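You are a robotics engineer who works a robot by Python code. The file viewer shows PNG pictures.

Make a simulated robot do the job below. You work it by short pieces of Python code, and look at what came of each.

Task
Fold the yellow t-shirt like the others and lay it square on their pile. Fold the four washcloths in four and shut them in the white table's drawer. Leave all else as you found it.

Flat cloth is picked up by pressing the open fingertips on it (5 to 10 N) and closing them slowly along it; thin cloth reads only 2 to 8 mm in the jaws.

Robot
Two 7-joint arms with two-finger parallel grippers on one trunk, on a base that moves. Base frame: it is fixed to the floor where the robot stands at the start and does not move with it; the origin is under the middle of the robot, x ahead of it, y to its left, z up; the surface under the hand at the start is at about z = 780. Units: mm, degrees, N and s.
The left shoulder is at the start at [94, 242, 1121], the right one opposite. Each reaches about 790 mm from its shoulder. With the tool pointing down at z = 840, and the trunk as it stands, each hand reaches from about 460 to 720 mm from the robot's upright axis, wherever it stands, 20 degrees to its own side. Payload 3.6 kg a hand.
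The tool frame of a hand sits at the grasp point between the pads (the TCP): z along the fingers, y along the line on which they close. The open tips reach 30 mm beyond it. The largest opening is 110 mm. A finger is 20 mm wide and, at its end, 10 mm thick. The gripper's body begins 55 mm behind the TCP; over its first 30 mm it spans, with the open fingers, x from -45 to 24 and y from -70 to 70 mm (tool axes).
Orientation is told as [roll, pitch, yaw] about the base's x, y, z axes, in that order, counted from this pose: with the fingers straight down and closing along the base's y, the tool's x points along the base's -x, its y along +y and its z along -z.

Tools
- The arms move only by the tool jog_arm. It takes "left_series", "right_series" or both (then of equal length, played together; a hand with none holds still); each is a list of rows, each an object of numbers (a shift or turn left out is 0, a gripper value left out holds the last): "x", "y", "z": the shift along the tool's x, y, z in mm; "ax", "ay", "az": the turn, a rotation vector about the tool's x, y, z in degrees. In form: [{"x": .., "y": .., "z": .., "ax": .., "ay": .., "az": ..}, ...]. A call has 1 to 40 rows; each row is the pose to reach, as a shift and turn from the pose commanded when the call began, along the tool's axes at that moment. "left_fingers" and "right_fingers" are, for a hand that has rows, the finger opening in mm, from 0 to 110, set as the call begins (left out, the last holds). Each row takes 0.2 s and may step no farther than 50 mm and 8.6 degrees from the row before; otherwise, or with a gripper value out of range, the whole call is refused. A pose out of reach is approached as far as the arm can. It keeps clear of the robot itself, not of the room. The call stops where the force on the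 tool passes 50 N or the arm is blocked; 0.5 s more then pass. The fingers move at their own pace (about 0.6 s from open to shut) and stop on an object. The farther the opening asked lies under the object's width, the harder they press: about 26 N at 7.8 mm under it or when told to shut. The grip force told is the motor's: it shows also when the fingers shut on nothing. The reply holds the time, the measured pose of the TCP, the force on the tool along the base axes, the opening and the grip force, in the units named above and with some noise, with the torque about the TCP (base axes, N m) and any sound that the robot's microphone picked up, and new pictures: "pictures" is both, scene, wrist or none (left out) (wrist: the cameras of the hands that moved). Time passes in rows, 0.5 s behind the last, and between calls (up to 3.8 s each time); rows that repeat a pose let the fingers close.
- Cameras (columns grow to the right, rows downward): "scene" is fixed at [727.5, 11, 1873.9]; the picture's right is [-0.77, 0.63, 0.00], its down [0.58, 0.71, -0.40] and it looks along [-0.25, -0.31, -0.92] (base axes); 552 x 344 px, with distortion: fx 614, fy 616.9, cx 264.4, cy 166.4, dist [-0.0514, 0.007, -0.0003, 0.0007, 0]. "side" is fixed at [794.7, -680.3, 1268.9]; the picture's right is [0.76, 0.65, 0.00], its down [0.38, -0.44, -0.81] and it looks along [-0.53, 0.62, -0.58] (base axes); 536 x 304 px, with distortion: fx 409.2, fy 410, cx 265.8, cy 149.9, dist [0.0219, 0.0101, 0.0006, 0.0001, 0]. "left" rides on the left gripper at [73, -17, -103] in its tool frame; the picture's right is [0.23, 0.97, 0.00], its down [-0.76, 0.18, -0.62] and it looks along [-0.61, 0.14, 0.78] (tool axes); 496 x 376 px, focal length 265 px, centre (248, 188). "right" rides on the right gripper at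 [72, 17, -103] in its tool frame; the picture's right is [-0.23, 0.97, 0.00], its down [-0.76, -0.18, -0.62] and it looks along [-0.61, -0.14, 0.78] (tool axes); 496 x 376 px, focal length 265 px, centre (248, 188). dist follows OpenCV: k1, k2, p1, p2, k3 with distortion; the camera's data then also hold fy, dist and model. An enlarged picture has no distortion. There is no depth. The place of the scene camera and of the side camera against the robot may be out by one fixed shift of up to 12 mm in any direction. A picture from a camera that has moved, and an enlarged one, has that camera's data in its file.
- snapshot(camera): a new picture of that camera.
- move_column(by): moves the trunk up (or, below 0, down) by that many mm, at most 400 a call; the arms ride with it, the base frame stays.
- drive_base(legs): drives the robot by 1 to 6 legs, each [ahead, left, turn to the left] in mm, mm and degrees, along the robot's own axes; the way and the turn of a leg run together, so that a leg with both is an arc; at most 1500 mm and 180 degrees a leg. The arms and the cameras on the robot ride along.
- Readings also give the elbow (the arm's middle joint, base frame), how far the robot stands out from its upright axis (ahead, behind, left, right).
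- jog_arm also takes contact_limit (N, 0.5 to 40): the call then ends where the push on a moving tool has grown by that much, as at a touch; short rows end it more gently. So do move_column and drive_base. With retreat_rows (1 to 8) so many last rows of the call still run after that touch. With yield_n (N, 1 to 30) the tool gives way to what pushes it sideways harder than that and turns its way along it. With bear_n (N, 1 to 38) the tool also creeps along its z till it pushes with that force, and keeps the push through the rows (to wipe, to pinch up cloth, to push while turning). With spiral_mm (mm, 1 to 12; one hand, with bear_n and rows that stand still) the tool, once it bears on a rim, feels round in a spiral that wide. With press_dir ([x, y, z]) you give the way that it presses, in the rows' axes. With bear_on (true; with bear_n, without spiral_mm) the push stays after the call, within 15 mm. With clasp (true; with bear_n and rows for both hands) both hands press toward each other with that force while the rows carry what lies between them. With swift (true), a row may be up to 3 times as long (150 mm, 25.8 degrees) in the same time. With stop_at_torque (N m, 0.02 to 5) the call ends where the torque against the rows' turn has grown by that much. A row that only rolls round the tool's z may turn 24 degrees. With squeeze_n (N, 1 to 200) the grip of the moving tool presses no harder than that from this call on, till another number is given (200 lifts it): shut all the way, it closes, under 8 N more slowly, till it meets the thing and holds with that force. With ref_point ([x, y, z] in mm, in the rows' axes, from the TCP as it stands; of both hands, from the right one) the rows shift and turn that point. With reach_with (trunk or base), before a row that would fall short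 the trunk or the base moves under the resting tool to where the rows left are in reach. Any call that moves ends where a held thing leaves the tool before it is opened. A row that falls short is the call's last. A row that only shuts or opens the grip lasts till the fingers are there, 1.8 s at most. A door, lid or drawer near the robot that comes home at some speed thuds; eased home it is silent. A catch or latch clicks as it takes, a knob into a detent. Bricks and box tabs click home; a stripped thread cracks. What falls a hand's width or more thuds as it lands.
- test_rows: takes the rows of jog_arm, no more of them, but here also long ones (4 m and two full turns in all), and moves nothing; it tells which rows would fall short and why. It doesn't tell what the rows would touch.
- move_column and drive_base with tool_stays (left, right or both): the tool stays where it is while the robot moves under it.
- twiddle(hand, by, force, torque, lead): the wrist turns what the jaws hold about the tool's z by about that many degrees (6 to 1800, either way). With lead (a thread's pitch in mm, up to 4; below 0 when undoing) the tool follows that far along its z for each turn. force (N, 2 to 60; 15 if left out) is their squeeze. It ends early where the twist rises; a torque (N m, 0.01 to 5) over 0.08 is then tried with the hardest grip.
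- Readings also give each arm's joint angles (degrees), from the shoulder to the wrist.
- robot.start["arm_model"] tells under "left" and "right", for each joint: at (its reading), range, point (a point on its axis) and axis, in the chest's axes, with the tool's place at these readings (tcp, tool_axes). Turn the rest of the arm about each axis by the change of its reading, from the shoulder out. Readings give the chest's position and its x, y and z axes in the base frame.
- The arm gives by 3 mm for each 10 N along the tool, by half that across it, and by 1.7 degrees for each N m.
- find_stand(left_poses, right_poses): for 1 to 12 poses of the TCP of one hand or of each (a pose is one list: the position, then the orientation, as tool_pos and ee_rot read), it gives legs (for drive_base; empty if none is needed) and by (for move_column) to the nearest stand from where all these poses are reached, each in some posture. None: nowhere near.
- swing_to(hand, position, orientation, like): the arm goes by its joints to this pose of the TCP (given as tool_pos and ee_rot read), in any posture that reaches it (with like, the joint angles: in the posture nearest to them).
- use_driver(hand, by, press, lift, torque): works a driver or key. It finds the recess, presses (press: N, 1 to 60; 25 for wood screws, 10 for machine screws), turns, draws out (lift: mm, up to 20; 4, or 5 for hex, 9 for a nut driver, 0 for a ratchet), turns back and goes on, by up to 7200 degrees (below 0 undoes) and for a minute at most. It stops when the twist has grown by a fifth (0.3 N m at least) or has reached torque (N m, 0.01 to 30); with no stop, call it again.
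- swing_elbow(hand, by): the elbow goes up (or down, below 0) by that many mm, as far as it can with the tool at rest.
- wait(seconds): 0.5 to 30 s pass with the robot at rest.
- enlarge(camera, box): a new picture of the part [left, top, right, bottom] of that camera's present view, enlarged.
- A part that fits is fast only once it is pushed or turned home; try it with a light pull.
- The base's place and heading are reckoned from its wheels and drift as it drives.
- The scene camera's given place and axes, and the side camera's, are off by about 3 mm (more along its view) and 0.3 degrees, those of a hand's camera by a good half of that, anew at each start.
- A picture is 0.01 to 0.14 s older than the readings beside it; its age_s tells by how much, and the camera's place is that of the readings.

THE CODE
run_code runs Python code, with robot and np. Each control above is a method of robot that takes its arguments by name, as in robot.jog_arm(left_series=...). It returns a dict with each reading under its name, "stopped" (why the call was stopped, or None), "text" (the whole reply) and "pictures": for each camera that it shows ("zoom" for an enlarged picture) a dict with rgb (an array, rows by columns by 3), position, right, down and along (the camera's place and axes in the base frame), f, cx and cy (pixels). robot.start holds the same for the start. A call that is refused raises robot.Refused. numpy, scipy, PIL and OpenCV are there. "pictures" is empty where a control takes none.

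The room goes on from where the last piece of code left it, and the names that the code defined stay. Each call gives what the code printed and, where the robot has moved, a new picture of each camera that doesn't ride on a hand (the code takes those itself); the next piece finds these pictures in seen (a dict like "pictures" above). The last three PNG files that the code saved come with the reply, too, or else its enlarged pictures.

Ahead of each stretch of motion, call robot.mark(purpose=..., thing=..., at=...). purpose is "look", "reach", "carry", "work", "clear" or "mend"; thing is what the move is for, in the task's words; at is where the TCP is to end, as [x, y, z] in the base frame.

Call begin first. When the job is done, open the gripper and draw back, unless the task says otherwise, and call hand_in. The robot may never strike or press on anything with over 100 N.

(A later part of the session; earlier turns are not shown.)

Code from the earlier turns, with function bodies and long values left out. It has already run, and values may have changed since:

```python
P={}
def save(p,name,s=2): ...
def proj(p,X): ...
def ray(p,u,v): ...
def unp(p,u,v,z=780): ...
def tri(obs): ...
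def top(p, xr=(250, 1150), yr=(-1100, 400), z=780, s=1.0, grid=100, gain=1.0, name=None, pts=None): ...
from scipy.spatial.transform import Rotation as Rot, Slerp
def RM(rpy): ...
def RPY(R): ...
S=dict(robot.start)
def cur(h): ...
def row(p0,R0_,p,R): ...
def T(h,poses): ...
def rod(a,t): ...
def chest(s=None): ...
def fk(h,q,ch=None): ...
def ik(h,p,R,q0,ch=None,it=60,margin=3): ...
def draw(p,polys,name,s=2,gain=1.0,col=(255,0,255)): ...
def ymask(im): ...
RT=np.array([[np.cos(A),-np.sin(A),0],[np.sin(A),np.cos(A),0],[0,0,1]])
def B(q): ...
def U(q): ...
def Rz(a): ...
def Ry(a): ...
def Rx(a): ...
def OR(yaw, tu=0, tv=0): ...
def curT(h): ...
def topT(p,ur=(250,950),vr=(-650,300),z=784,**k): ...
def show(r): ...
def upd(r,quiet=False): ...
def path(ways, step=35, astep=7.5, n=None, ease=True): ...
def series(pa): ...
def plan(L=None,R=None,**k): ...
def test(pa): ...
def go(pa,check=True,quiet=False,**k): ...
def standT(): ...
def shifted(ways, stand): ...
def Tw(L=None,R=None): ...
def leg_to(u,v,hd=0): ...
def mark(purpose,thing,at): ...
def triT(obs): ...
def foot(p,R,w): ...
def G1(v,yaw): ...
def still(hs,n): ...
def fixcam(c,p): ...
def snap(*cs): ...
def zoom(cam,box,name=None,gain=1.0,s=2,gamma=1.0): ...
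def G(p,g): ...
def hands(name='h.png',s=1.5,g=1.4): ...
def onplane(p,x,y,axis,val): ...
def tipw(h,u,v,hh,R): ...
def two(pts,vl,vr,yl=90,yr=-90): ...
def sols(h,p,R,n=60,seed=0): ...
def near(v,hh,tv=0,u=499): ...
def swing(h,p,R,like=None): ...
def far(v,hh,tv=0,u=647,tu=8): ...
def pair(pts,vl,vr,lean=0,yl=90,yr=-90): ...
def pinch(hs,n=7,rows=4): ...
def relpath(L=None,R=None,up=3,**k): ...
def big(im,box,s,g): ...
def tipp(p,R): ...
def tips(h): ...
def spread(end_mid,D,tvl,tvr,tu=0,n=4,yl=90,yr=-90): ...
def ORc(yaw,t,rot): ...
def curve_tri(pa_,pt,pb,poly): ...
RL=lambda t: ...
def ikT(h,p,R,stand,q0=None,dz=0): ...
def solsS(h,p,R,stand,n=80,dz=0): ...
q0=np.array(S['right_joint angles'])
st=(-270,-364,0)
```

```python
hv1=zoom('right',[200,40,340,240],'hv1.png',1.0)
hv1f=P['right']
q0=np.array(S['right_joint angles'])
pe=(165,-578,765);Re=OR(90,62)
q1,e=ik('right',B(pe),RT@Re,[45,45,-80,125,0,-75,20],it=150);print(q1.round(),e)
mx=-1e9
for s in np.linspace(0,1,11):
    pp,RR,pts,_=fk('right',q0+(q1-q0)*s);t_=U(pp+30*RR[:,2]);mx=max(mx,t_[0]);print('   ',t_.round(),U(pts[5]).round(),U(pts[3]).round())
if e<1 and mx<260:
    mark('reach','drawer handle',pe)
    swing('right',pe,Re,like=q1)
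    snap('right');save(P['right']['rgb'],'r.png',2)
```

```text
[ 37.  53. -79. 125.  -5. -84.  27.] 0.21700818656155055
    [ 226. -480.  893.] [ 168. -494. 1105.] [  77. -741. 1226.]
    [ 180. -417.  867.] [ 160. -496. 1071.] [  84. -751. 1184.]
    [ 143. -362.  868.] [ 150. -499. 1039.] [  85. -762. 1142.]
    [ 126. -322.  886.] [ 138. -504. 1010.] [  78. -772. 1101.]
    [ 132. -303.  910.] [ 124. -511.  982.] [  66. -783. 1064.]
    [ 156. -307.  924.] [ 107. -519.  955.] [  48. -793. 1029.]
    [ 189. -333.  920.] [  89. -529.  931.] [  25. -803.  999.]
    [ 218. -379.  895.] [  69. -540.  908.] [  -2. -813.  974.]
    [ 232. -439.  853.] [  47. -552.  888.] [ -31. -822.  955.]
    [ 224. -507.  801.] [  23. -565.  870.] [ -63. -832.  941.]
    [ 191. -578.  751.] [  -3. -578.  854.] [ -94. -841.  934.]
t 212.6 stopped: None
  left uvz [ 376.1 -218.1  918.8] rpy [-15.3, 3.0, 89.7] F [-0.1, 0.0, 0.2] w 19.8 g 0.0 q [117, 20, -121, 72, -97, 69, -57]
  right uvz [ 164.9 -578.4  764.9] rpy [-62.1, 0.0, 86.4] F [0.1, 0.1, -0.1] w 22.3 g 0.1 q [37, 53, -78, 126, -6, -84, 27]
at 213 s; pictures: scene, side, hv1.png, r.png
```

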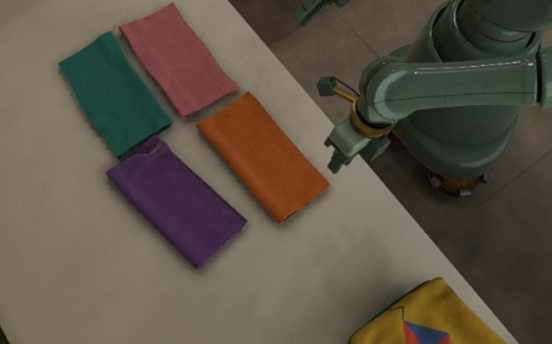

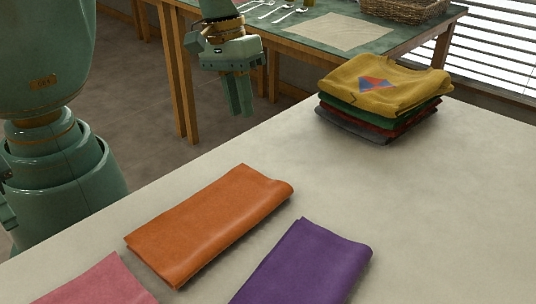

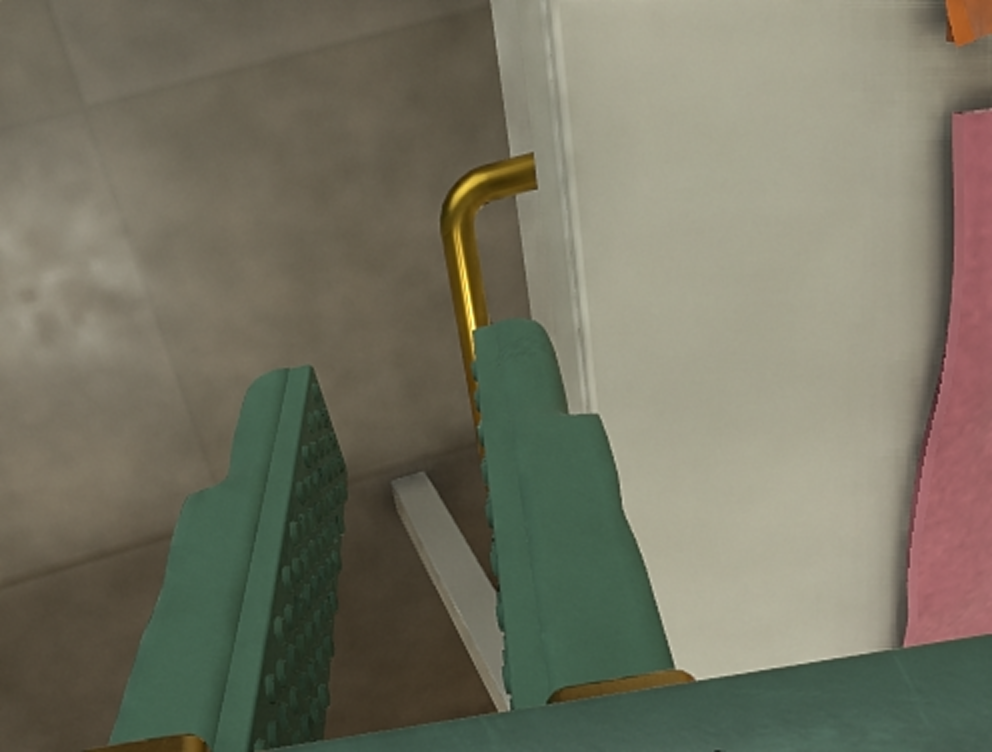

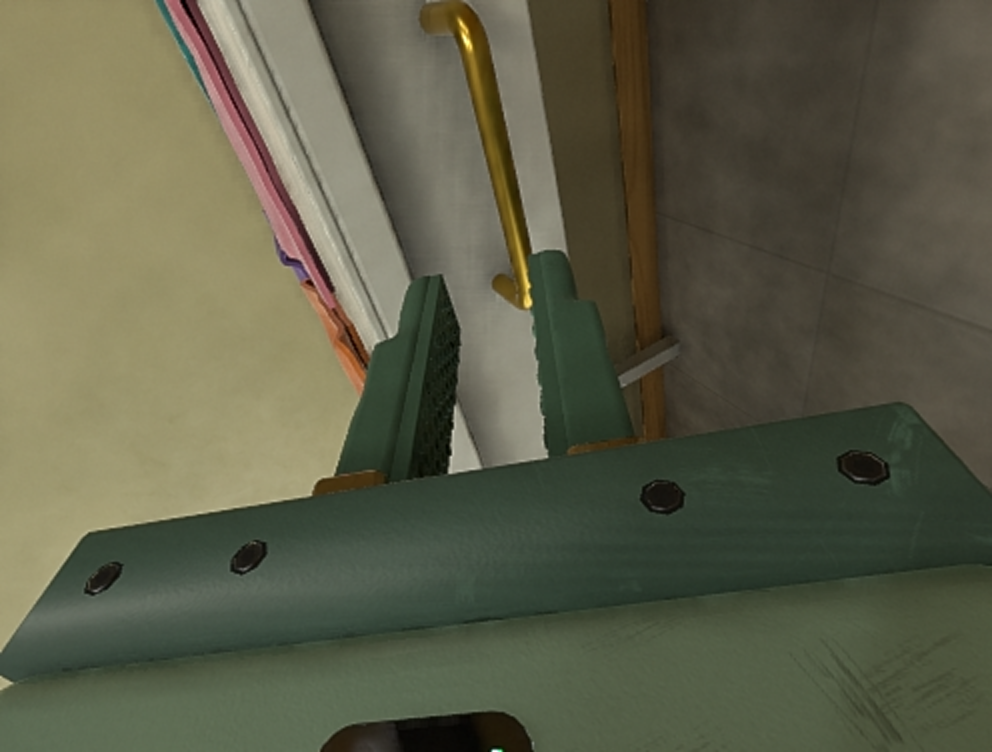

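```python
hv2=P['right']
def uz(c1,a,c2,b):
    o1,d1=U(c1['position']),U(ray(c1,a[0]/2,a[1]/2));o2,d2=U(c2['position']),U(ray(c2,b[0]/2,b[1]/2))
    t=np.linalg.solve(np.array([[d1[0],-d2[0]],[d1[2],-d2[2]]]),(o2-o1)[[0,2]])
    return (o1+t[0]*d1).round(1),(o2+t[1]*d2).round(1)
for a in [(459,240),(472,320)]:
    for b in [(476,60),(498,160),(521,270)]: print('bar',uz(hv1,a,hv2,b))
print('front low',uz(hv1,(500,80),hv2,(546,130)))
print('top low edge',uz(hv1,(535,170),hv2,(358,130)))
print('top edge',uz(hv1,(572,170),hv2,(270,130)))
print('bend',triT([(hv1,470/2,195/2),(hv2,524/2,302/2)]))
for nm,px in [('footR',(430,17)),('footL',(502,287))]: print(nm,onplane(hv2,px[0]/2,px[1]/2,0,322))
for px in [(470,20),(524,302)]: print(onplane(hv2,px[0]/2,px[1]/2,0,287))
zoom('right',[150,0,340,250],'hv2.png',1.4)
```

```text
bar (array([ 285.6, -521.8,  699.3]), array([ 285.6, -620.9,  699.3]))
bar (array([ 285.5, -521.7,  699.4]), array([ 285.5, -582. ,  699.4]))
bar (array([ 285.3, -521.5,  700.3]), array([ 285.3, -527.9,  700.3]))
bar (array([ 285.1, -550.7,  699.5]), array([ 285.1, -621. ,  699.5]))
bar (array([ 285.1, -550.6,  699.6]), array([ 285.1, -582.1,  699.6]))
bar (array([ 284.9, -550.3,  700.5]), array([ 284.9, -528.1,  700.5]))
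front low (array([ 322.4, -484.8,  652.6]), array([ 322.4, -575.4,  652.6]))
top low edge (array([ 298.1, -492. ,  750.8]), array([ 298.1, -609.7,  750.8]))
top edge (array([ 297.1, -485.9,  782.4]), array([ 297.1, -620. ,  782.4]))
bend (array([ 291.1, -507.3,  700.6]), array([0.8, 0.8]))
footR [ 322.  -636.8  699.6]
footL [ 322.  -502.5  698.1]
[ 287.  -634.   697.5]
[ 287.  -509.1  701.9]
at 213 s; pictures: hv2.png
```

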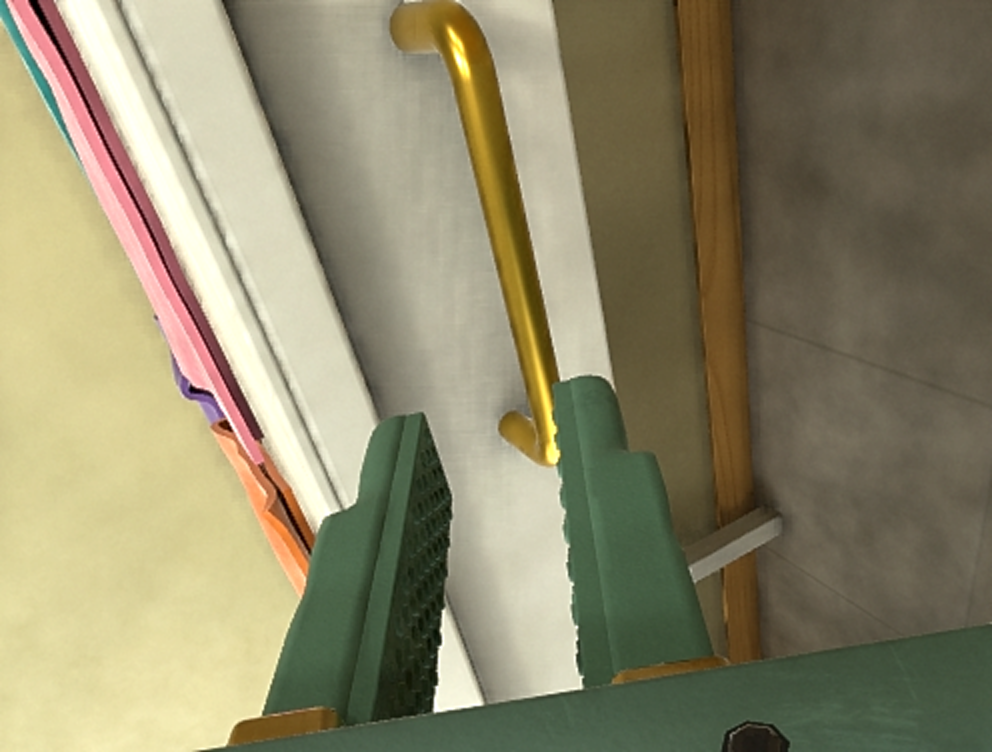

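```python
Rg=OR(90,65);pg=np.array([285.3,-570,700.])-11*Rg[:,2]
pa=plan(R=[(pg-55*Rg[:,2],Rg),(pg,Rg)],step=26)
mark('reach','drawer handle',pg)
r=go(pa,right_fingers=32)
snap('right');save(P['right']['rgb'],'r.png',2)
```

```text
t 214.2 stopped: None
  left uvz [ 376.1 -218.2  918.8] rpy [-15.3, 3.0, 89.7] F [0.1, -0.1, 0.1] w 19.8 g 0.1 q [117, 20, -121, 72, -97, 69, -57]
  right uvz [ 275.6 -568.9  704.5] rpy [-64.6, 0.0, 86.3] F [-0.2, -0.2, -0.3] w 32.4 g 0.1 q [46, 40, -80, 96, -12, -66, 27]
   right joints allow a turn about the tool's z of : [240.0, -250.0]
at 214 s; pictures: scene, side, r.png
```

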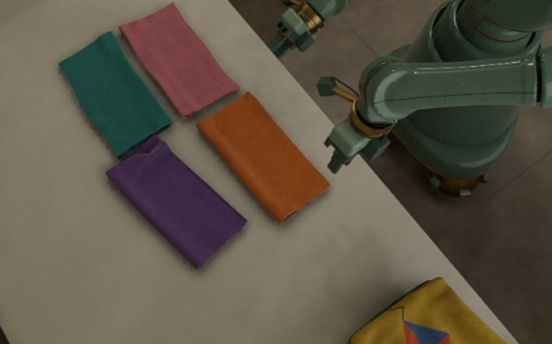

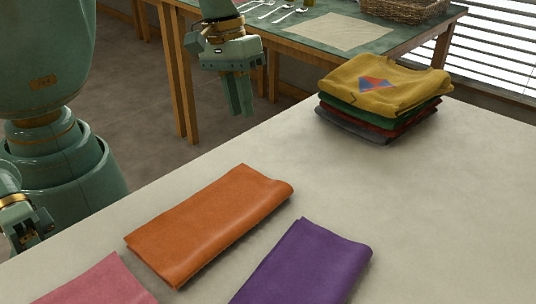

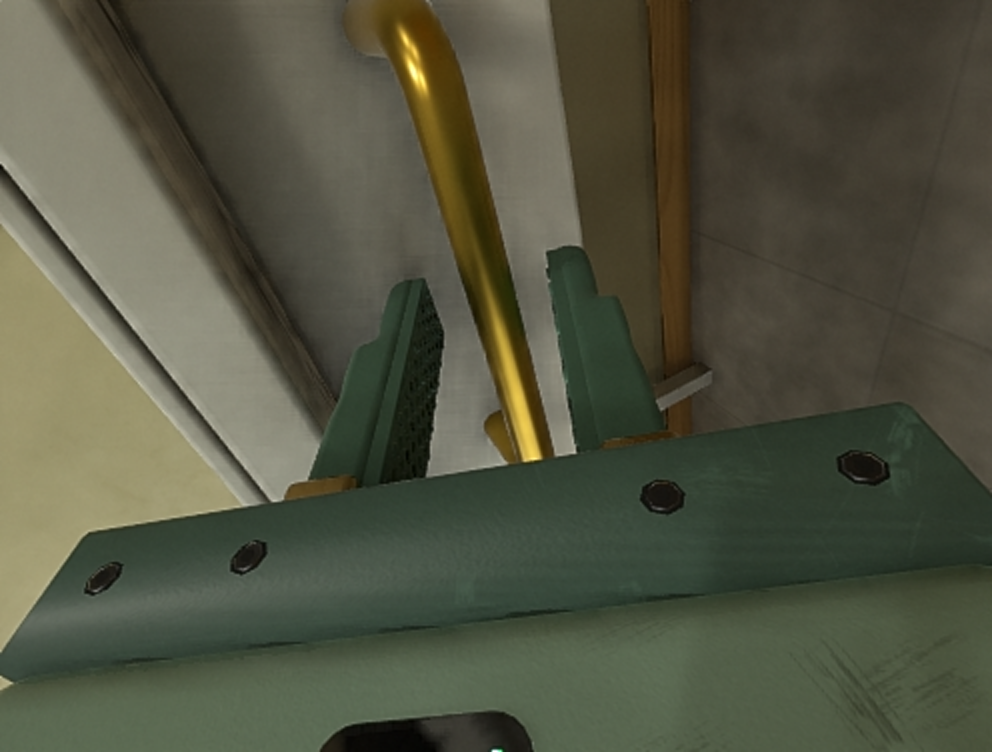

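```python
hv3=P['right']
r=upd(robot.jog_arm(**still(['right'],2),right_fingers=0))
if 5<r['right_gripper_width']<16:
    p0,R0_=curT('right'); pclosed=p0.copy()
    ds=np.cumsum([4,8,13,18,22,22,22,22,22,18,12,7])
    pa={'right':[(p0+[-d,0,0],R0_) for d in ds]}
    mark('work','drawer',pa['right'][-1][0])
    r=go(pa,yield_n=6);print(r['text'][:900])
    snap('right','left');hands('h.png')
```

```text
t 214.9 stopped: None
  left uvz [ 376.6 -218.2  918.6] rpy [-15.3, 3.0, 89.7] F [0.1, 0.0, 0.2] w 19.8 g 0.0 q [117, 20, -121, 72, -97, 69, -57]
  right uvz [ 274.9 -569.3  702.6] rpy [-64.7, 0.1, 86.4] F [-2.2, 0.9, -1.5] w 11.9 g 25.9 q [46, 40, -80, 95, -12, -65, 28]
   left_mean force : [0.04, -0.18, 0.07]
   right_mean force : [-1.27, 0.32, -0.72]
   right joints allow a turn about the tool's z of : [240.0, -250.0]
t 217.7 stopped: None
  left uvz [ 377.1 -217.9  918.1] rpy [-15.3, 3.0, 89.7] F [0.1, -0.1, 0.1] w 19.8 g 0.1 q [117, 20, -121, 72, -97, 69, -57]
  right uvz [  90.1 -567.5  702.5] rpy [-65.1, 0.2, 86.4] F [7.5, 4.8, -3.1] w 11.9 g 25.8 q [20, 49, -80, 118, -27, -85, 36]
   right joints allow a turn about the tool's z of : [250.0, -260.0]
time: 217.7
left_tool_pos: [362.9, -240.8, 918.1]
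left_ee_rot: [-15.3, 3.0, 89.7]
left_contact_force: [0.1, -0.1, 0.1]
left_ft_torque: [0.01, 0.01, 0.03]
left_gripper_width: 19.8
left_finger_force: 0.1
left_joint angles: [117.0, 20.1, -121.4, 71.5, -96.7, 68.7, -57.2]
left_elbow: [103.0, -47.8, 1185.9]
right_tool_pos: [54.8, -572.0, 702.5]
right_ee_rot: [-65.1, 0.2, 86.4]
right_contact_force: [7.5, 4.8, -3.1]
right_ft_torque: [-0.07, 0.01, 0.19]
right_gripper_width: 11.9
right_finger_force: 25.8
right_joint angles: [20.5, 48.7, -79.7, 118.5, -27.2, -85.2, 36.3]
right_elbow: [-199.0, -814.0, 897.9]
right joints allow a turn about the tool's z of: [250.0, -260.0]
trunk travel left (down, up): [-239.0, 524.0]
robot x, y, heading: [-303.1, -351.2, -3.3]
stands out: [700.0, 300.0, 410.0, 520.0]
chest position: [-228.7, -354.0, 1126.3]
chest axes: [[0.9763, -0.0586, -0.2085], [0.0599, 0.9982,
at 218 s; pictures: scene, side, h.png
```

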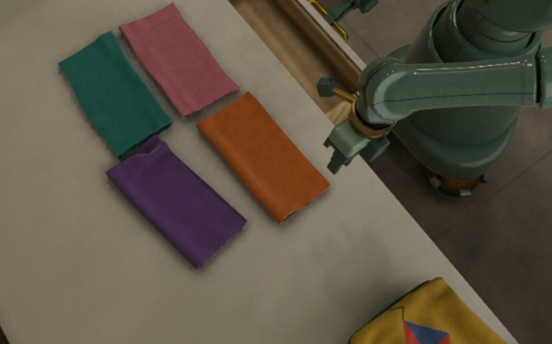

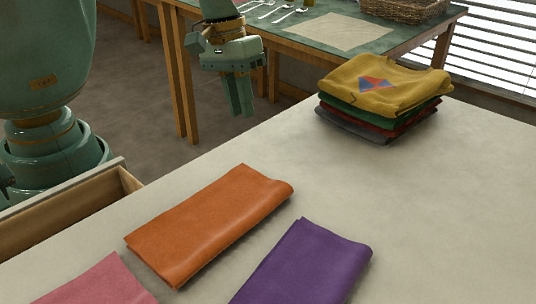

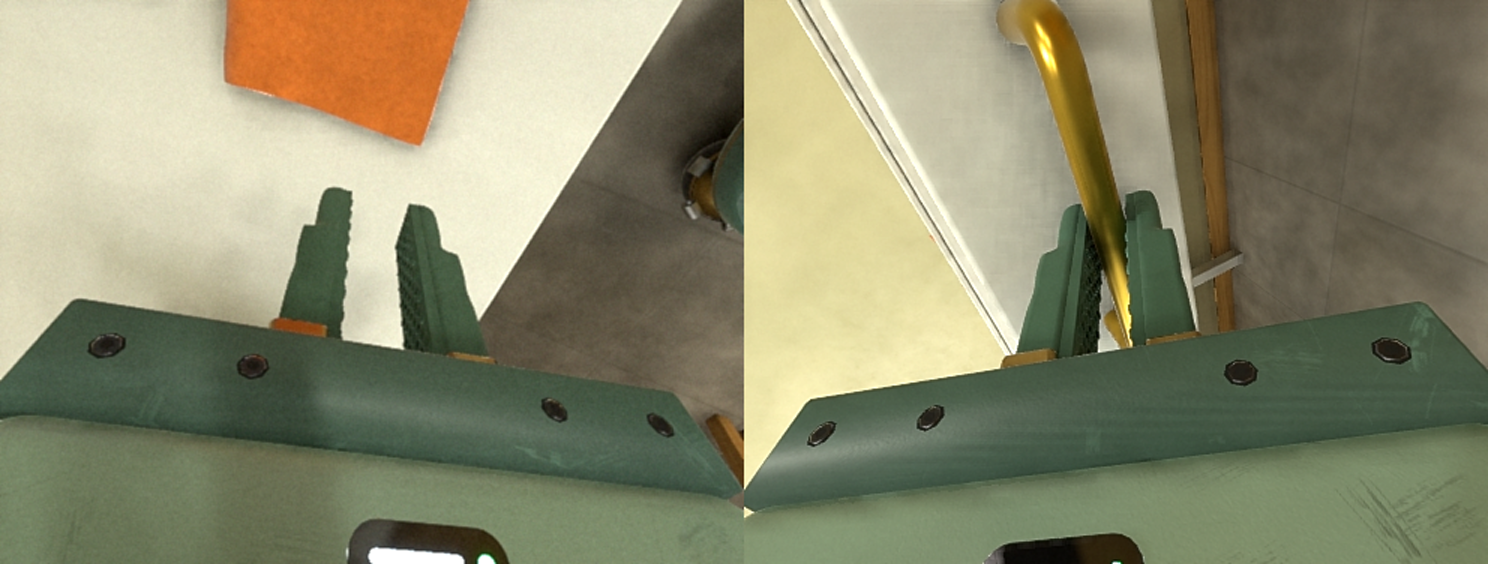

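```python
za=zoom('side',[0,130,170,280],'za.png',1.6)
zb=zoom('scene',[220,0,420,160],'zb.png',1.9)
```

```text
at 218 s; pictures: za.png, zb.png
```

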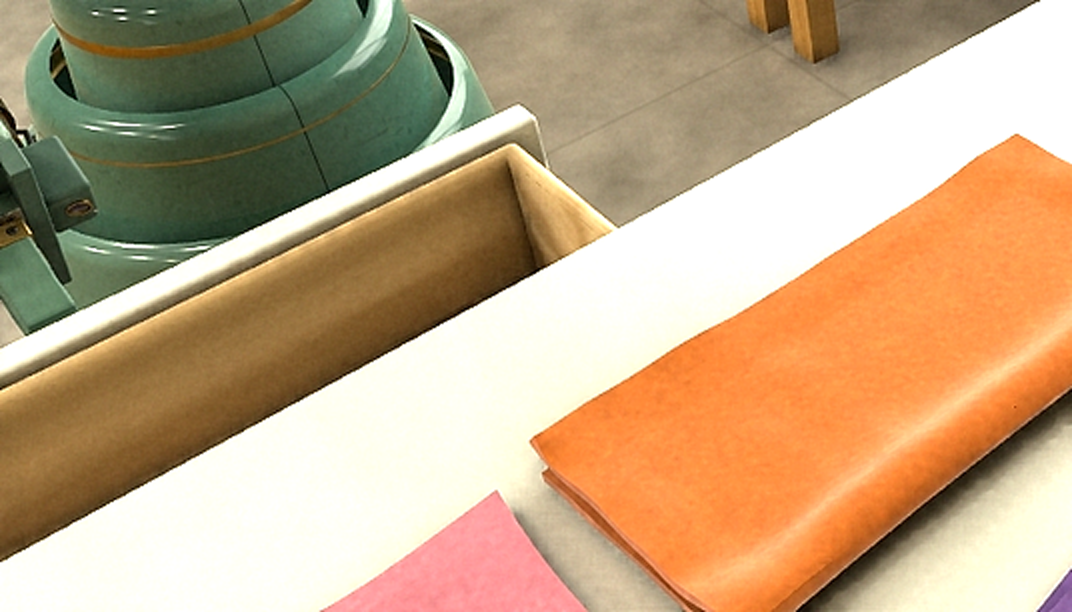

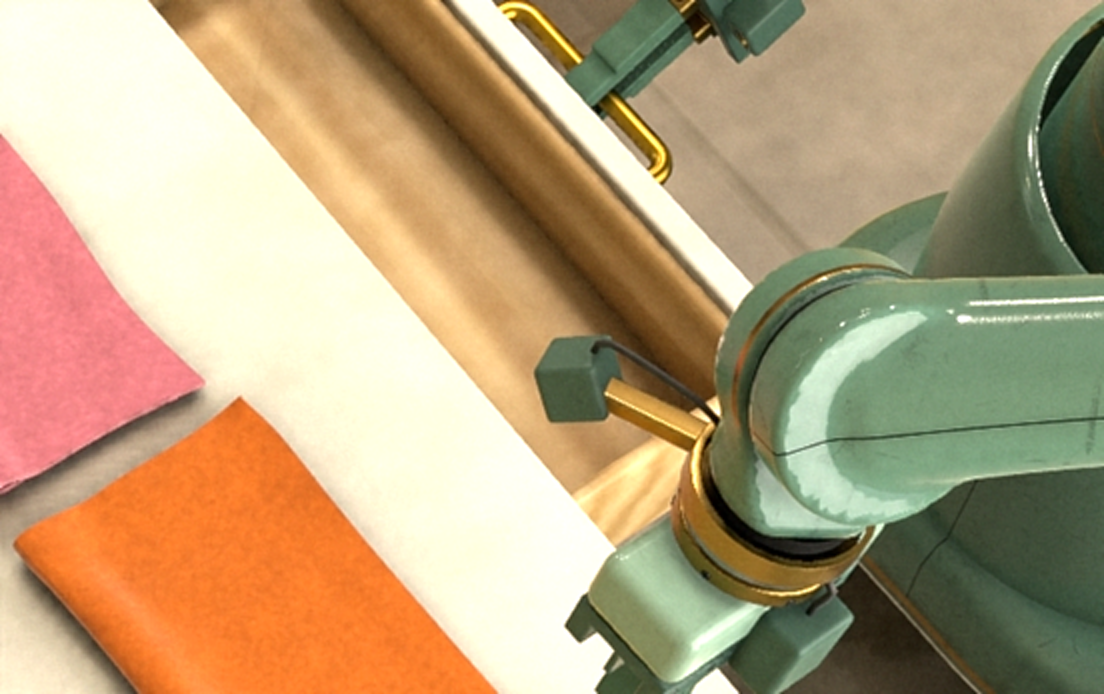

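```python
print('front top-left corner',onplane(za,520/2,105/2,0,137),onplane(za,536/2,120/2,0,153))
for z_ in (735,740,745): print('inner top corner',z_,onplane(za,508/2,153/2,2,z_),onplane(za,600/2,235/2,2,z_))
print('scene left wall',[onplane(zb,575/2,492/2,2,z_) for z_ in (660,700,740)],[onplane(zb,612/2,542/2,2,z_) for z_ in (660,740)])
print('scene right wall',[onplane(zb,178/2,32/2,2,z_) for z_ in (660,700)])
print('floor/front line',[onplane(zb,480/2,160/2,2,z_) for z_ in (655,660,665,670)],'top',[onplane(zb,580/2,165/2,2,z_) for z_ in (735,740)])
print('handle',onplane(zb,512/2,8/2,2,700),onplane(zb,665/2,165/2,2,700))
```

```text
front top-left corner [ 137.  -347.7  744.6] [ 153.  -348.1  743.5]
inner top corner 735 [ 156.4 -367.9  735. ] [ 245.3 -369.9  735. ]
inner top corner 740 [ 162.9 -370.4  740. ] [ 251.  -372.4  740. ]
inner top corner 745 [ 169.4 -372.9  745. ] [ 256.6 -374.9  745. ]
scene left wall [array([ 244.6, -398.4,  660. ]), array([ 260.8, -383.6,  700. ]), array([ 277.1, -368.8,  740. ])] [array([ 247.1, -364.6,  660. ]), array([ 279.4, -337.2,  740. ])]
scene right wall [array([ 245.5, -756.9,  660. ]), array([ 261.7, -730.2,  700. ])]
floor/front line [array([ 158.1, -592.8,  655. ]), array([ 160.4, -590.2,  660. ]), array([ 162.8, -587.5,  665. ]), array([ 165.2, -584.9,  670. ])] top [array([ 156.4, -518.2,  735. ]), array([ 159. , -515.7,  740. ])]
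handle [ 105.7 -637.6  700. ] [ 102.2 -509.5  700. ]
at 218 s; pictures: none, as the robot has not moved
```

```python
ax=standT()[0]
def sil(c,x,y):
    o=U(c['position']);d=U(ray(c,x/2,y/2));t=((ax-o)[:2]@d[:2])/(d[:2]@d[:2]);p=o+t*d
    return round(np.linalg.norm((p-ax)[:2])),round(p[2])
for px in [(53,15),(362,10),(25,85),(412,25),(470,60),(495,110),(35,150),(55,240)]: print(px,sil(za,*px))
zc=zoom('side',[0,0,200,230],'zc.png',1.6)
print(S['text'][-700:])
```

```text
(53, 15) (91, 655)
(362, 10) (90, 595)
(25, 85) (122, 614)
(412, 25) (119, 574)
(470, 60) (151, 535)
(495, 110) (159, 486)
(35, 150) (133, 565)
(55, 240) (145, 493)
-121.4, 71.5, -96.7, 68.7, -57.2]
left_elbow: [103.0, -47.8, 1185.9]
right_tool_pos: [54.8, -572.0, 702.5]
right_ee_rot: [-65.1, 0.2, 86.4]
right_contact_force: [7.5, 4.8, -3.1]
right_ft_torque: [-0.07, 0.01, 0.19]
right_gripper_width: 11.9
right_finger_force: 25.8
right_joint angles: [20.5, 48.7, -79.7, 118.5, -27.2, -85.2, 36.3]
right_elbow: [-199.0, -814.0, 897.9]
right joints allow a turn about the tool's z of: [250.0, -260.0]
trunk travel left (down, up): [-239.0, 524.0]
robot x, y, heading: [-303.1, -351.2, -3.3]
stands out: [700.0, 300.0, 410.0, 520.0]
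chest position: [-228.7, -354.0, 1126.3]
chest axes: [[0.9763, -0.0586, -0.2085], [0.0599, 0.9982, -0.0002], [0.2081, -0.0123, 0.978]]
at 218 s; pictures: zc.png
```

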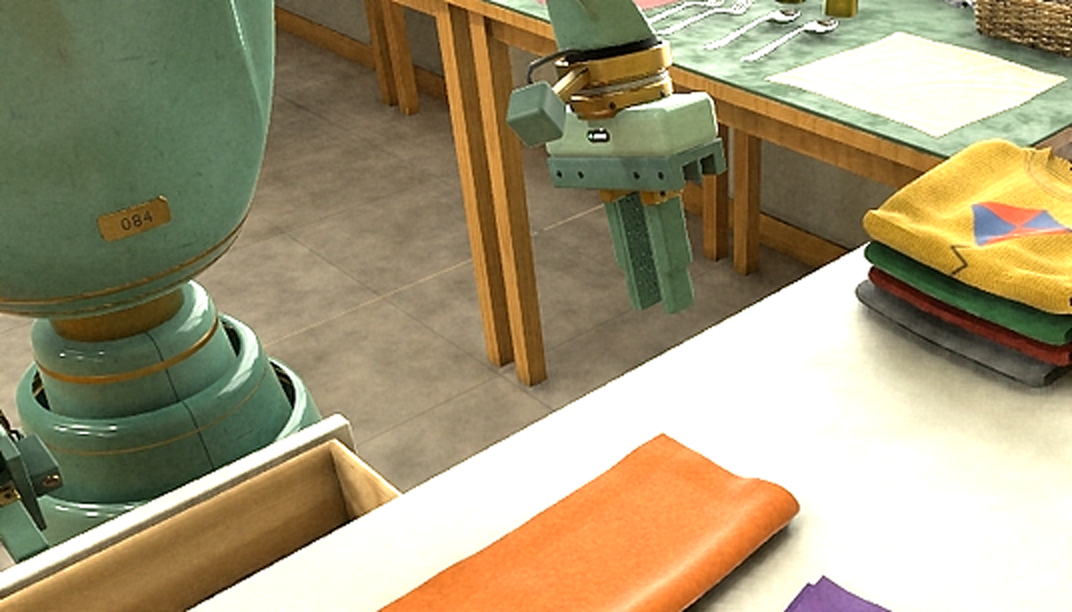

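```python
for px in [(200,285),(33,330),(190,278),(215,258),(235,240),(250,205),(260,170),(273,80)]: print(px,sil(zc,*px))
print('plate',[onplane(zc,135/2,218/2,1,-369)],'ring',onplane(zc,135/2,290/2,1,-369),onplane(zc,135/2,303/2,1,-369))
cT=np.array([617,-638.]);cP=np.array([635,-375.]);cO=np.array([452,-351.]);cK=np.array([467,-633.])
for st in [(-80,-505,0),(-100,-505,0),(-130,-505,0)]:
  for t in (15,25,35):
    o=[]
    for h,c,yw,q in (('left',cP,10,[117,20,-121,71,-97,69,-140]),('right',cT,0,[100,20,-110,71,80,-69,40])):
        for hh in (0,160):
            p,R=tipw(h,c[0],c[1],hh,Rz(yw)@OR(0,t));q1,e=ikT(h,p,R,st,q);o.append((round(e),q1.round().astype(int).tolist()))
    print(st,t,[a[0] for a in o],o[0][1],o[2][1])
```

```text
(200, 285) (76, 684)
(33, 330) (83, 682)
(190, 278) (69, 694)
(215, 258) (98, 711)
(235, 240) (122, 728)
(250, 205) (145, 764)
(260, 170) (163, 801)
(273, 80) (196, 891)
plate [array([-137.7, -369. ,  829.6])] ring [-217.7 -369.   724.5] [-234.  -369.   702.9]
(-80, -505, 0) 15 [0, 0, 0, 0] [97, 1, -122, 32, -94, 68, -156] [94, 12, -102, 48, 104, -74, 61]
(-80, -505, 0) 25 [0, 0, 0, 0] [102, 7, -126, 53, -107, 56, -130] [94, 18, -105, 63, 87, -65, 74]
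(-80, -505, 0) 35 [0, 0, 0, 0] [104, 9, -131, 64, -124, 51, -106] [93, 22, -106, 74, 68, -61, 88]
(-100, -505, 0) 15 [7, 2, 0, 0] [92, -7, -120, 12, -91, 71, -169] [92, 6, -100, 34, 106, -74, 52]
(-100, -505, 0) 25 [0, 0, 0, 0] [99, 4, -124, 41, -103, 57, -140] [93, 14, -103, 55, 89, -64, 67]
(-100, -505, 0) 35 [0, 0, 0, 0] [102, 7, -130, 56, -120, 50, -113] [92, 19, -105, 67, 70, -59, 82]
(-130, -505, 0) 15 [32, 21, 14, 3] [96, -3, -131, 22, -79, 62, -162] [90, -2, -93, 17, 103, -73, 41]
(-130, -505, 0) 25 [6, 0, 0, 0] [91, -7, -119, 11, -96, 60, -161] [91, 7, -100, 37, 94, -63, 54]
(-130, -505, 0) 35 [0, 0, 0, 0] [97, 2, -126, 39, -112, 49, -128] [91, 14, -104, 54, 75, -55, 72]
at 218 s; pictures: none, as the robot has not moved
```

```python
p0,R0_=curT('right')
ds=np.cumsum([5,11,11,7])
pa={'right':[(p0+[-d,0,0],R0_) for d in ds]}
mark('work','drawer',pa['right'][-1][0])
r=go(pa,yield_n=6)
D=pclosed[0]-curT('right')[0][0];print('D',D)
# plan the withdrawal and the turn to the pinch pose (arrives over the far cloths after the drive)
st1=(-78,-505,0);dd=np.array([st1[0],st1[1],0])-standT()[0];print(dd)
p0,R0_=curT('right');pl,Rl=curT('left')
RpR=OR(0,20);RpL=Rz(9)@OR(0,20)
pR=tipp(np.array([600,-642,885])-dd,RpR)[0];pL=tipp(np.array([600,-372,885])-dd,RpL)[0]
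Rw=[(p0-42*R0_[:,2],R0_),(np.array([60,-572,830]),OR(70,50)),(np.array([200,-550,915]),OR(35,32)),(pR,RpR)]
sl=Slerp([0,1],Rot.from_matrix([Rl,RpL]))
L=[(pl+(pL-pl)*s,sl(s).as_matrix()) for s in (0.02,.3,.65,1)]
pa=relpath(L,Rw,up=0,step=40);print(len(pa['left']),test(pa))
q=S['right_joint angles']
for p,R in pa['right'][::3]+pa['right'][-1:]:
    q,e=ik('right',B(p),RT@R,q);print(p.round(),q.round(),round(e))
```

```text
t 219.0 stopped: None
  left uvz [ 377.  -217.9  918.1] rpy [-15.3, 3.0, 89.7] F [0.0, -0.1, -0.1] w 19.8 g 0.1 q [117, 20, -121, 72, -97, 69, -57]
  right uvz [  56.1 -567.4  702.5] rpy [-65.5, 0.1, 86.3] F [8.1, 4.2, -0.1] w 11.9 g 26.3 q [16, 49, -80, 120, -32, -88, 39]
   right joints allow a turn about the tool's z of : [250.0, -270.0]
D 218.73486662220228
[ 202.77224753 -135.70608587    0.        ]
17 right hand would fall short: row 5, 6, 7, 8, 9, 10, 11, 12, 13, 14 (row 5: joint 4 at its end (1 is at the shoulder); short by 17.0 mm and 3.0 degrees; another posture of the arm reaches the last pose; with reach_with the robot looks for a place from which the rows are in reach)
[  56. -567.  702.] [ 16.  49. -81. 120. -32. -88.  39.] 0
[  28. -569.  764.] [ 10.  54. -76. 138. -20. -96.  37.] 0
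[  78. -571.  852.] [  19.   40.  -55.  141.   19. -115.   38.] 60
[ 157. -558.  906.] [  23.    1.  -15.  141.   64. -161.   38.] 9
[ 252. -539.  915.] [  38.  -12.   -6.  118.   56. -159.   45.] 0
[ 366. -512.  914.] [  59.   -9.   -7.   81.   47. -138.   58.] 0
[ 387. -506.  913.] [  64.   -8.   -8.   72.   46. -132.   59.] 0
at 219 s; pictures: scene, side
```

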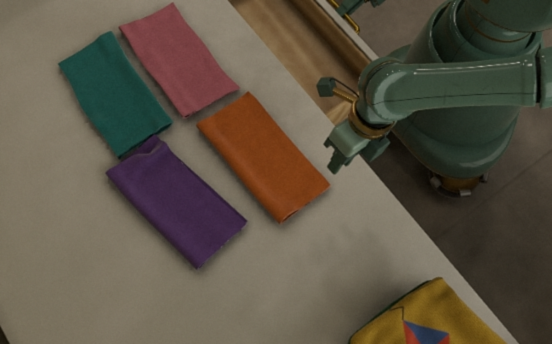

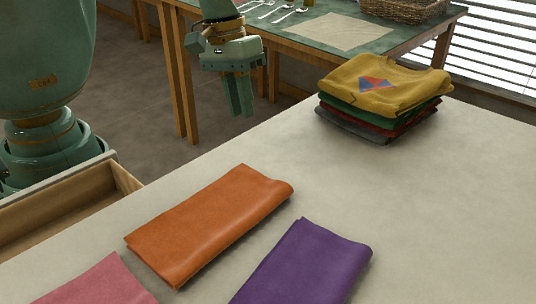

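```python
Rw=[(p0-36*R0_[:,2],OR(90,63)),tipp((52,-566,752),OR(84,38)),tipp((125,-560,800),OR(62,27)),tipp((255,-538,855),OR(30,22)),(pR,RpR)]
L=[(pl+(pL-pl)*s,sl(s).as_matrix()) for s in (0.02,.25,.5,.78,1)]
pa=relpath(L,Rw,up=0,step=40,astep=8);print(len(pa['left']),test(pa))
q=S['right_joint angles']
for p,R in pa['right']:
    q,e=ik('right',B(p),RT@R,q);print((p+30*R[:,2]).round(),q.round(),round(e))
```

```text
17 right hand would fall short: row 5, 6, 7, 8, 9, 10, 11 (row 5: joint 4 at its end (1 is at the shoulder); short by 5.0 mm and 2.0 degrees; another posture of the arm reaches the last pose; with reach_with the robot looks for a place from which the rows are in reach)
[  83. -568.  690.] [ 16.  49. -81. 120. -32. -88.  39.] 0
[  58. -567.  698.] [ 13.  51. -81. 124. -32. -91.  39.] 0
[  49. -567.  713.] [ 12.  53. -79. 132. -23. -93.  34.] 0
[  49. -567.  728.] [ 13.  54. -75. 139.  -8. -96.  29.] 0
[  51. -566.  743.] [  15.   53.  -71.  141.    6. -100.   27.] 17
[  56. -566.  759.] [  19.   49.  -65.  141.   23. -108.   28.] 33
[  77. -564.  775.] [  24.   45.  -57.  141.   44. -118.   33.] 33
[ 106. -562.  790.] [  29.   44.  -49.  141.   61. -125.   40.] 17
[ 135. -559.  805.] [  32.   42.  -44.  141.   70. -129.   48.] 0
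[ 164. -555.  820.] [  37.   38.  -42.  135.   78. -135.   56.] 0
[ 197. -549.  834.] [  43.   34.  -41.  129.   84. -138.   63.] 0
[ 230. -543.  847.] [  49.   30.  -40.  121.   88. -140.   69.] 0
[ 265. -536.  858.] [  53.   26.  -39.  113.   88. -140.   73.] 0
[ 301. -529.  867.] [  58.   22.  -38.  103.   86. -138.   75.] 0
[ 338. -520.  875.] [  62.   17.  -37.   92.   81. -135.   76.] 0
[ 377. -511.  882.] [  67.   12.  -36.   80.   75. -129.   75.] 0
[ 397. -506.  885.] [  71.    9.  -36.   72.   72. -125.   74.] 0
at 219 s; pictures: scene, side
```

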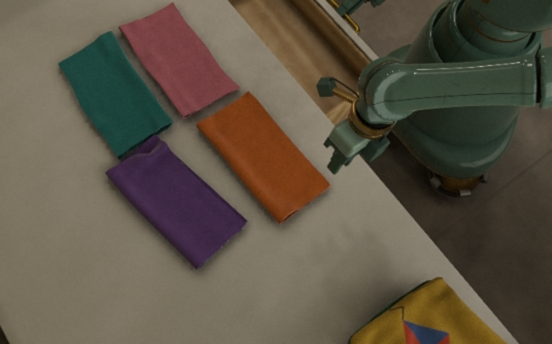

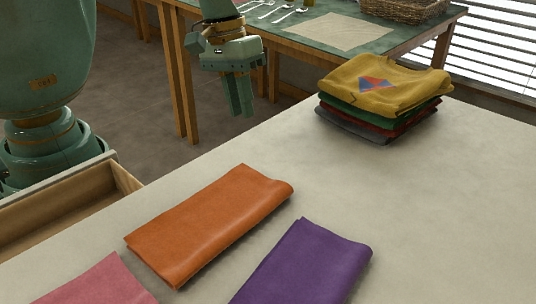

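```python
Rw=[(p0-34*R0_[:,2],OR(90,66)),tipp((48,-566,750),OR(90,71)),tipp((80,-563,803),OR(88,72)),tipp((175,-553,820),OR(68,58)),tipp((280,-533,850),OR(36,38)),(pR,RpR)]
L=[(pl+(pL-pl)*s,sl(s).as_matrix()) for s in (0.01,.1,.22,.45,.72,1)]
pa=relpath(L,Rw,up=0,step=40,astep=8);print(len(pa['left']),test(pa))
q=S['right_joint angles']
def corners(p,R,w=32):
    pts=[[x,y,z] for x in (-45,24) for y in (-70,70) for z in (-55,-85)]+[[x,y,30] for x in (-10,10) for y in (-w/2-10,w/2+10)]+[[x,17+y,-103+z] for x in (55,98) for y in (-20,20) for z in (-20,20)]
    return p+np.array(pts)@R.T
for p,R in pa['right']:
    q,e=ik('right',B(p),RT@R,q);c=corners(p,R);print((p+30*R[:,2]).round(),q.round(),round(e),'low over drawer',c[c[:,0]>95][:,2].min().round() if (c[:,0]>95).any() else None,U(fk('right',q)[2][3]).round())
```

```text
19 every row is in reach
[  83. -568.  690.] [ 16.  49. -81. 120. -32. -88.  39.] 0 low over drawer None [-167. -827.  898.]
[  60. -567.  697.] [ 13.  50. -82. 122. -34. -91.  40.] 0 low over drawer None [-180. -831.  901.]
[  49. -567.  729.] [ 11.  52. -82. 128. -37. -95.  40.] 0 low over drawer None [-188. -837.  907.]
[  53. -565.  770.] [ 11.  54. -81. 134. -37. -98.  37.] 0 low over drawer None [-187. -843.  914.]
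[  78. -563.  801.] [ 14.  54. -78. 140. -31. -98.  33.] 0 low over drawer None [-175. -845.  917.]
[ 104. -561.  810.] [ 16.  52. -73. 141. -21. -97.  33.] 4 low over drawer 788.0 [-161. -839.  912.]
[ 136. -558.  815.] [ 20.  50. -66. 141.  -7. -97.  32.] 5 low over drawer 790.0 [-143. -831.  906.]
[ 167. -554.  818.] [ 24.  48. -59. 140.   7. -97.  32.] 0 low over drawer 795.0 [-124. -823.  902.]
[ 192. -551.  824.] [  27.   43.  -53.  138.   19. -100.   33.] 0 low over drawer 801.0 [-106. -807.  893.]
[ 214. -547.  830.] [  30.   38.  -47.  135.   29. -105.   35.] 0 low over drawer 809.0 [ -89. -786.  883.]
[ 234. -543.  836.] [  33.   33.  -42.  131.   38. -111.   37.] 0 low over drawer 817.0 [ -71. -763.  876.]
[ 254. -539.  842.] [  36.   28.  -38.  126.   46. -116.   41.] 0 low over drawer 825.0 [ -52. -740.  872.]
[ 275. -534.  849.] [  39.   23.  -34.  121.   53. -121.   44.] 0 low over drawer 834.0 [ -32. -716.  872.]
[ 297. -530.  855.] [  43.   18.  -31.  114.   57. -126.   49.] 0 low over drawer 842.0 [ -10. -691.  877.]
[ 319. -525.  862.] [  47.   13.  -29.  107.   59. -130.   55.] 0 low over drawer 851.0 [  11. -666.  886.]
[ 341. -520.  868.] [  52.    9.  -26.   98.   61. -133.   59.] 0 low over drawer 859.0 [  32. -643.  901.]
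[ 363. -515.  875.] [  57.    5.  -24.   89.   61. -134.   63.] 0 low over drawer 868.0 [  52. -624.  921.]
[ 386. -509.  882.] [  63.    2.  -22.   78.   60. -132.   67.] 0 low over drawer 877.0 [  72. -608.  946.]
[ 397. -506.  885.] [  66.    1.  -21.   72.   60. -130.   68.] 0 low over drawer 882.0 [  82. -601.  961.]
at 219 s; pictures: scene, side
```

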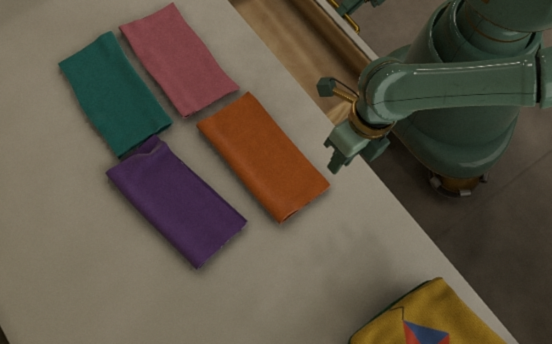

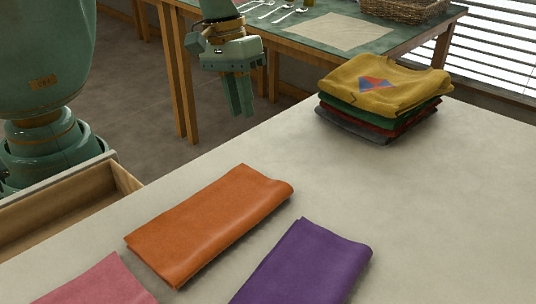

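```python
mark('clear','drawer',pR)
r=go(pa,left_fingers=52,right_fingers=36)
print(U(S['right_elbow']).round(),U(S['left_elbow']).round())
snap('left','right');hands('h.png')
```

```text
t 224.0 stopped: None
  left uvz [ 385.9 -237.7  914. ] rpy [-0.1, -20.1, 5.7] F [0.0, -0.3, 0.0] w 51.8 g 0.0 q [118, 14, -126, 70, -100, 66, -134]
  right uvz [ 383.2 -511.2  913. ] rpy [0.0, -19.6, -4.1] F [-0.2, 0.0, -0.1] w 35.6 g 0.1 q [65, 0, -20, 73, 60, -133, 69]
   left joints allow a turn about the tool's z of : [30.0, -330.0]
   right joints allow a turn about the tool's z of : [130.0, -250.0]
[  78. -600.  958.] [ 112.  -74. 1193.]
at 224 s; pictures: scene, side, h.png
```

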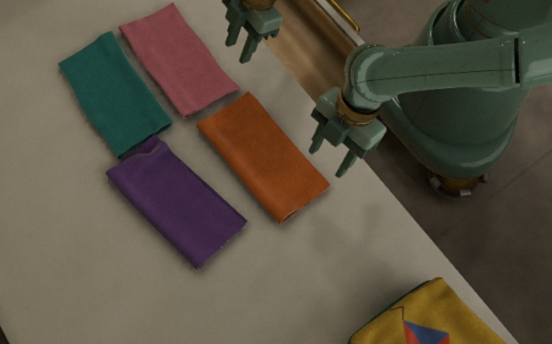

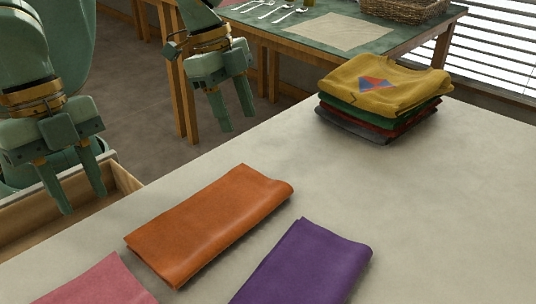

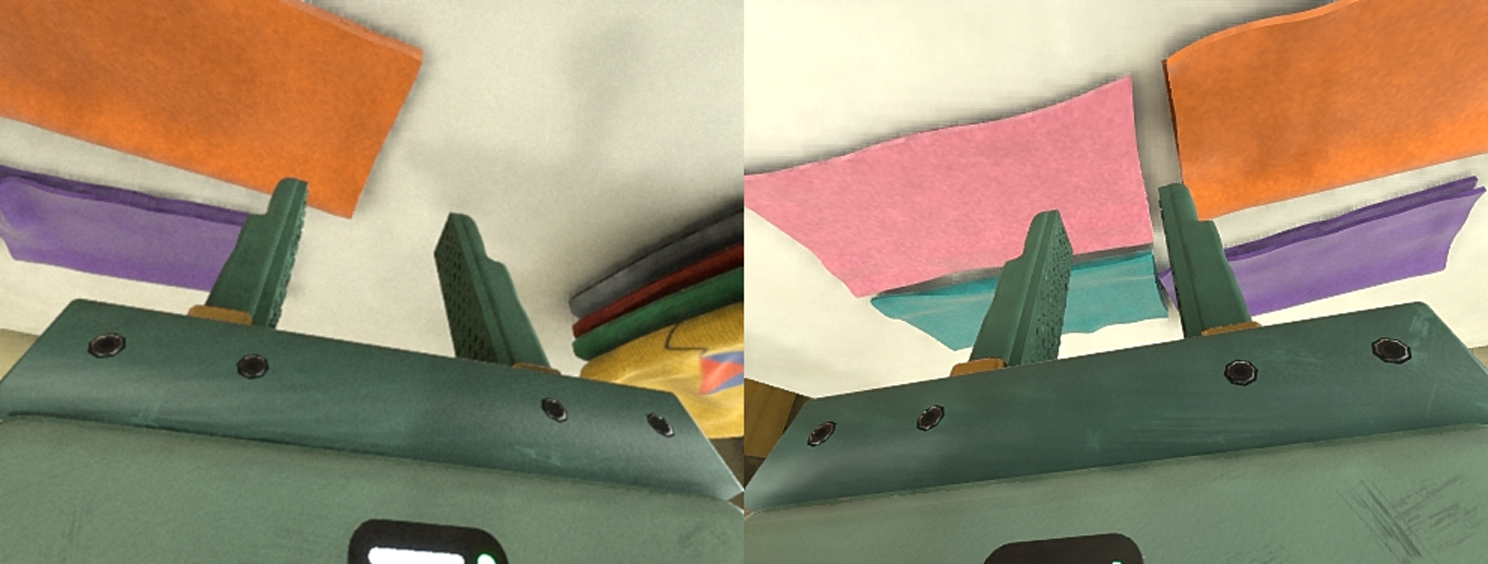

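```python
mark('reach','purple and teal washcloths',(588,-642,913))
r=upd(robot.drive_base(legs=[leg_to(-78,-505,0)]))
print(standT())
snap('left','right');hands('h.png')
```

```text
t 227.7 stopped: None
  left uvz [ 588.6 -379.7  913.5] rpy [-0.1, -20.1, 5.3] F [0.0, 0.0, 0.2] w 51.8 g 0.0 q [118, 14, -126, 70, -100, 66, -134]
  right uvz [ 583.9 -652.5  912.9] rpy [0.0, -19.7, -4.5] F [0.1, -0.3, -0.1] w 35.6 g 0.0 q [65, 0, -20, 73, 60, -133, 69]
(array([ -80.40131123, -506.35002632,    0.        ]), np.float64(-0.4500000000000002))
at 228 s; pictures: scene, side, h.png
```

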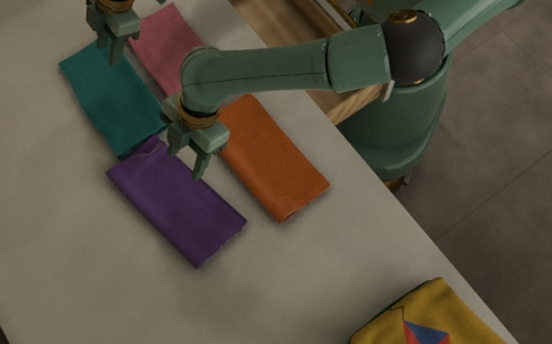

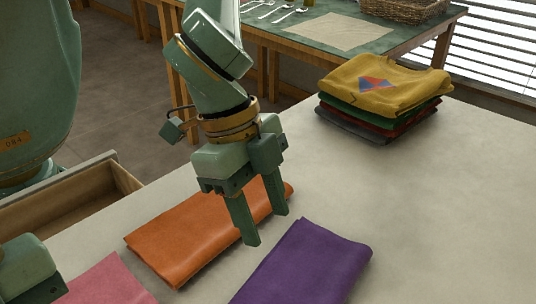

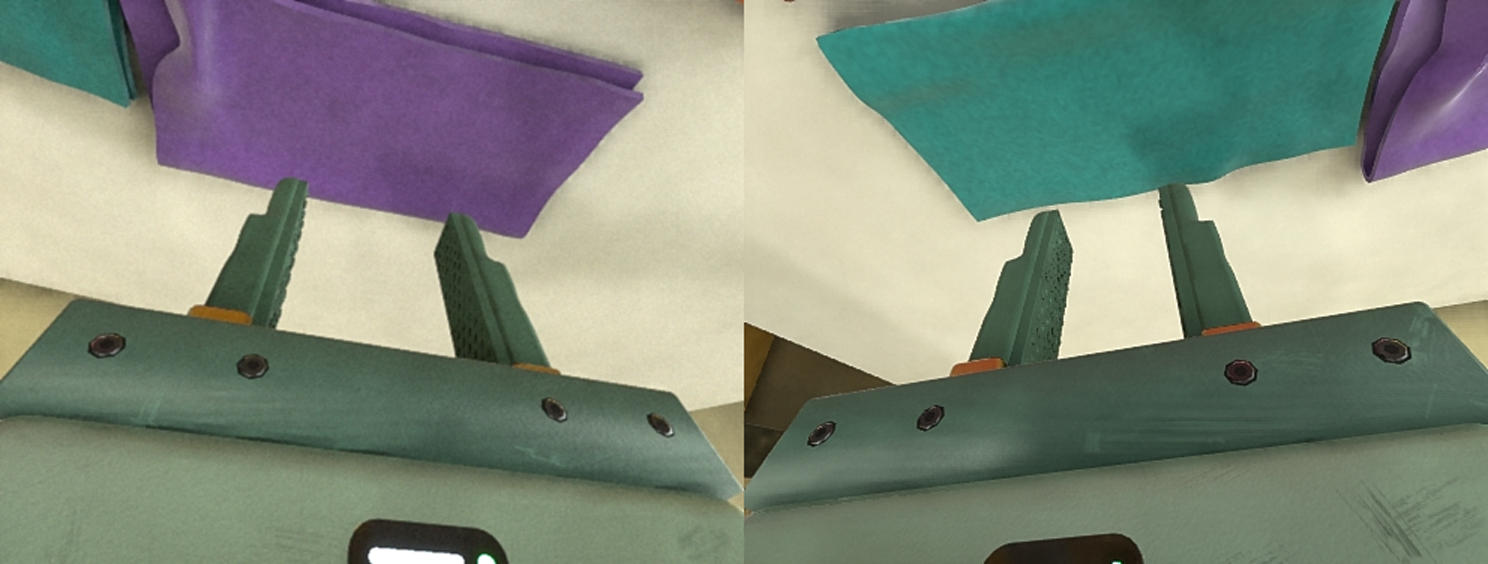

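```python
topT(P['left'],(520,760),(-560,-200),z=787,s=2.6,grid=25,gain=1.0,name='tl.png')
topT(P['right'],(520,760),(-820,-460),z=789,s=2.6,grid=25,gain=1.0,name='tr.png')
for h in ('left','right'): print(h,tips(h).round(1))
```

```text
left [ 598.8 -378.1  885.3]
right [ 594.  -652.7  884.7]
at 228 s; pictures: tl.png, tr.png
```

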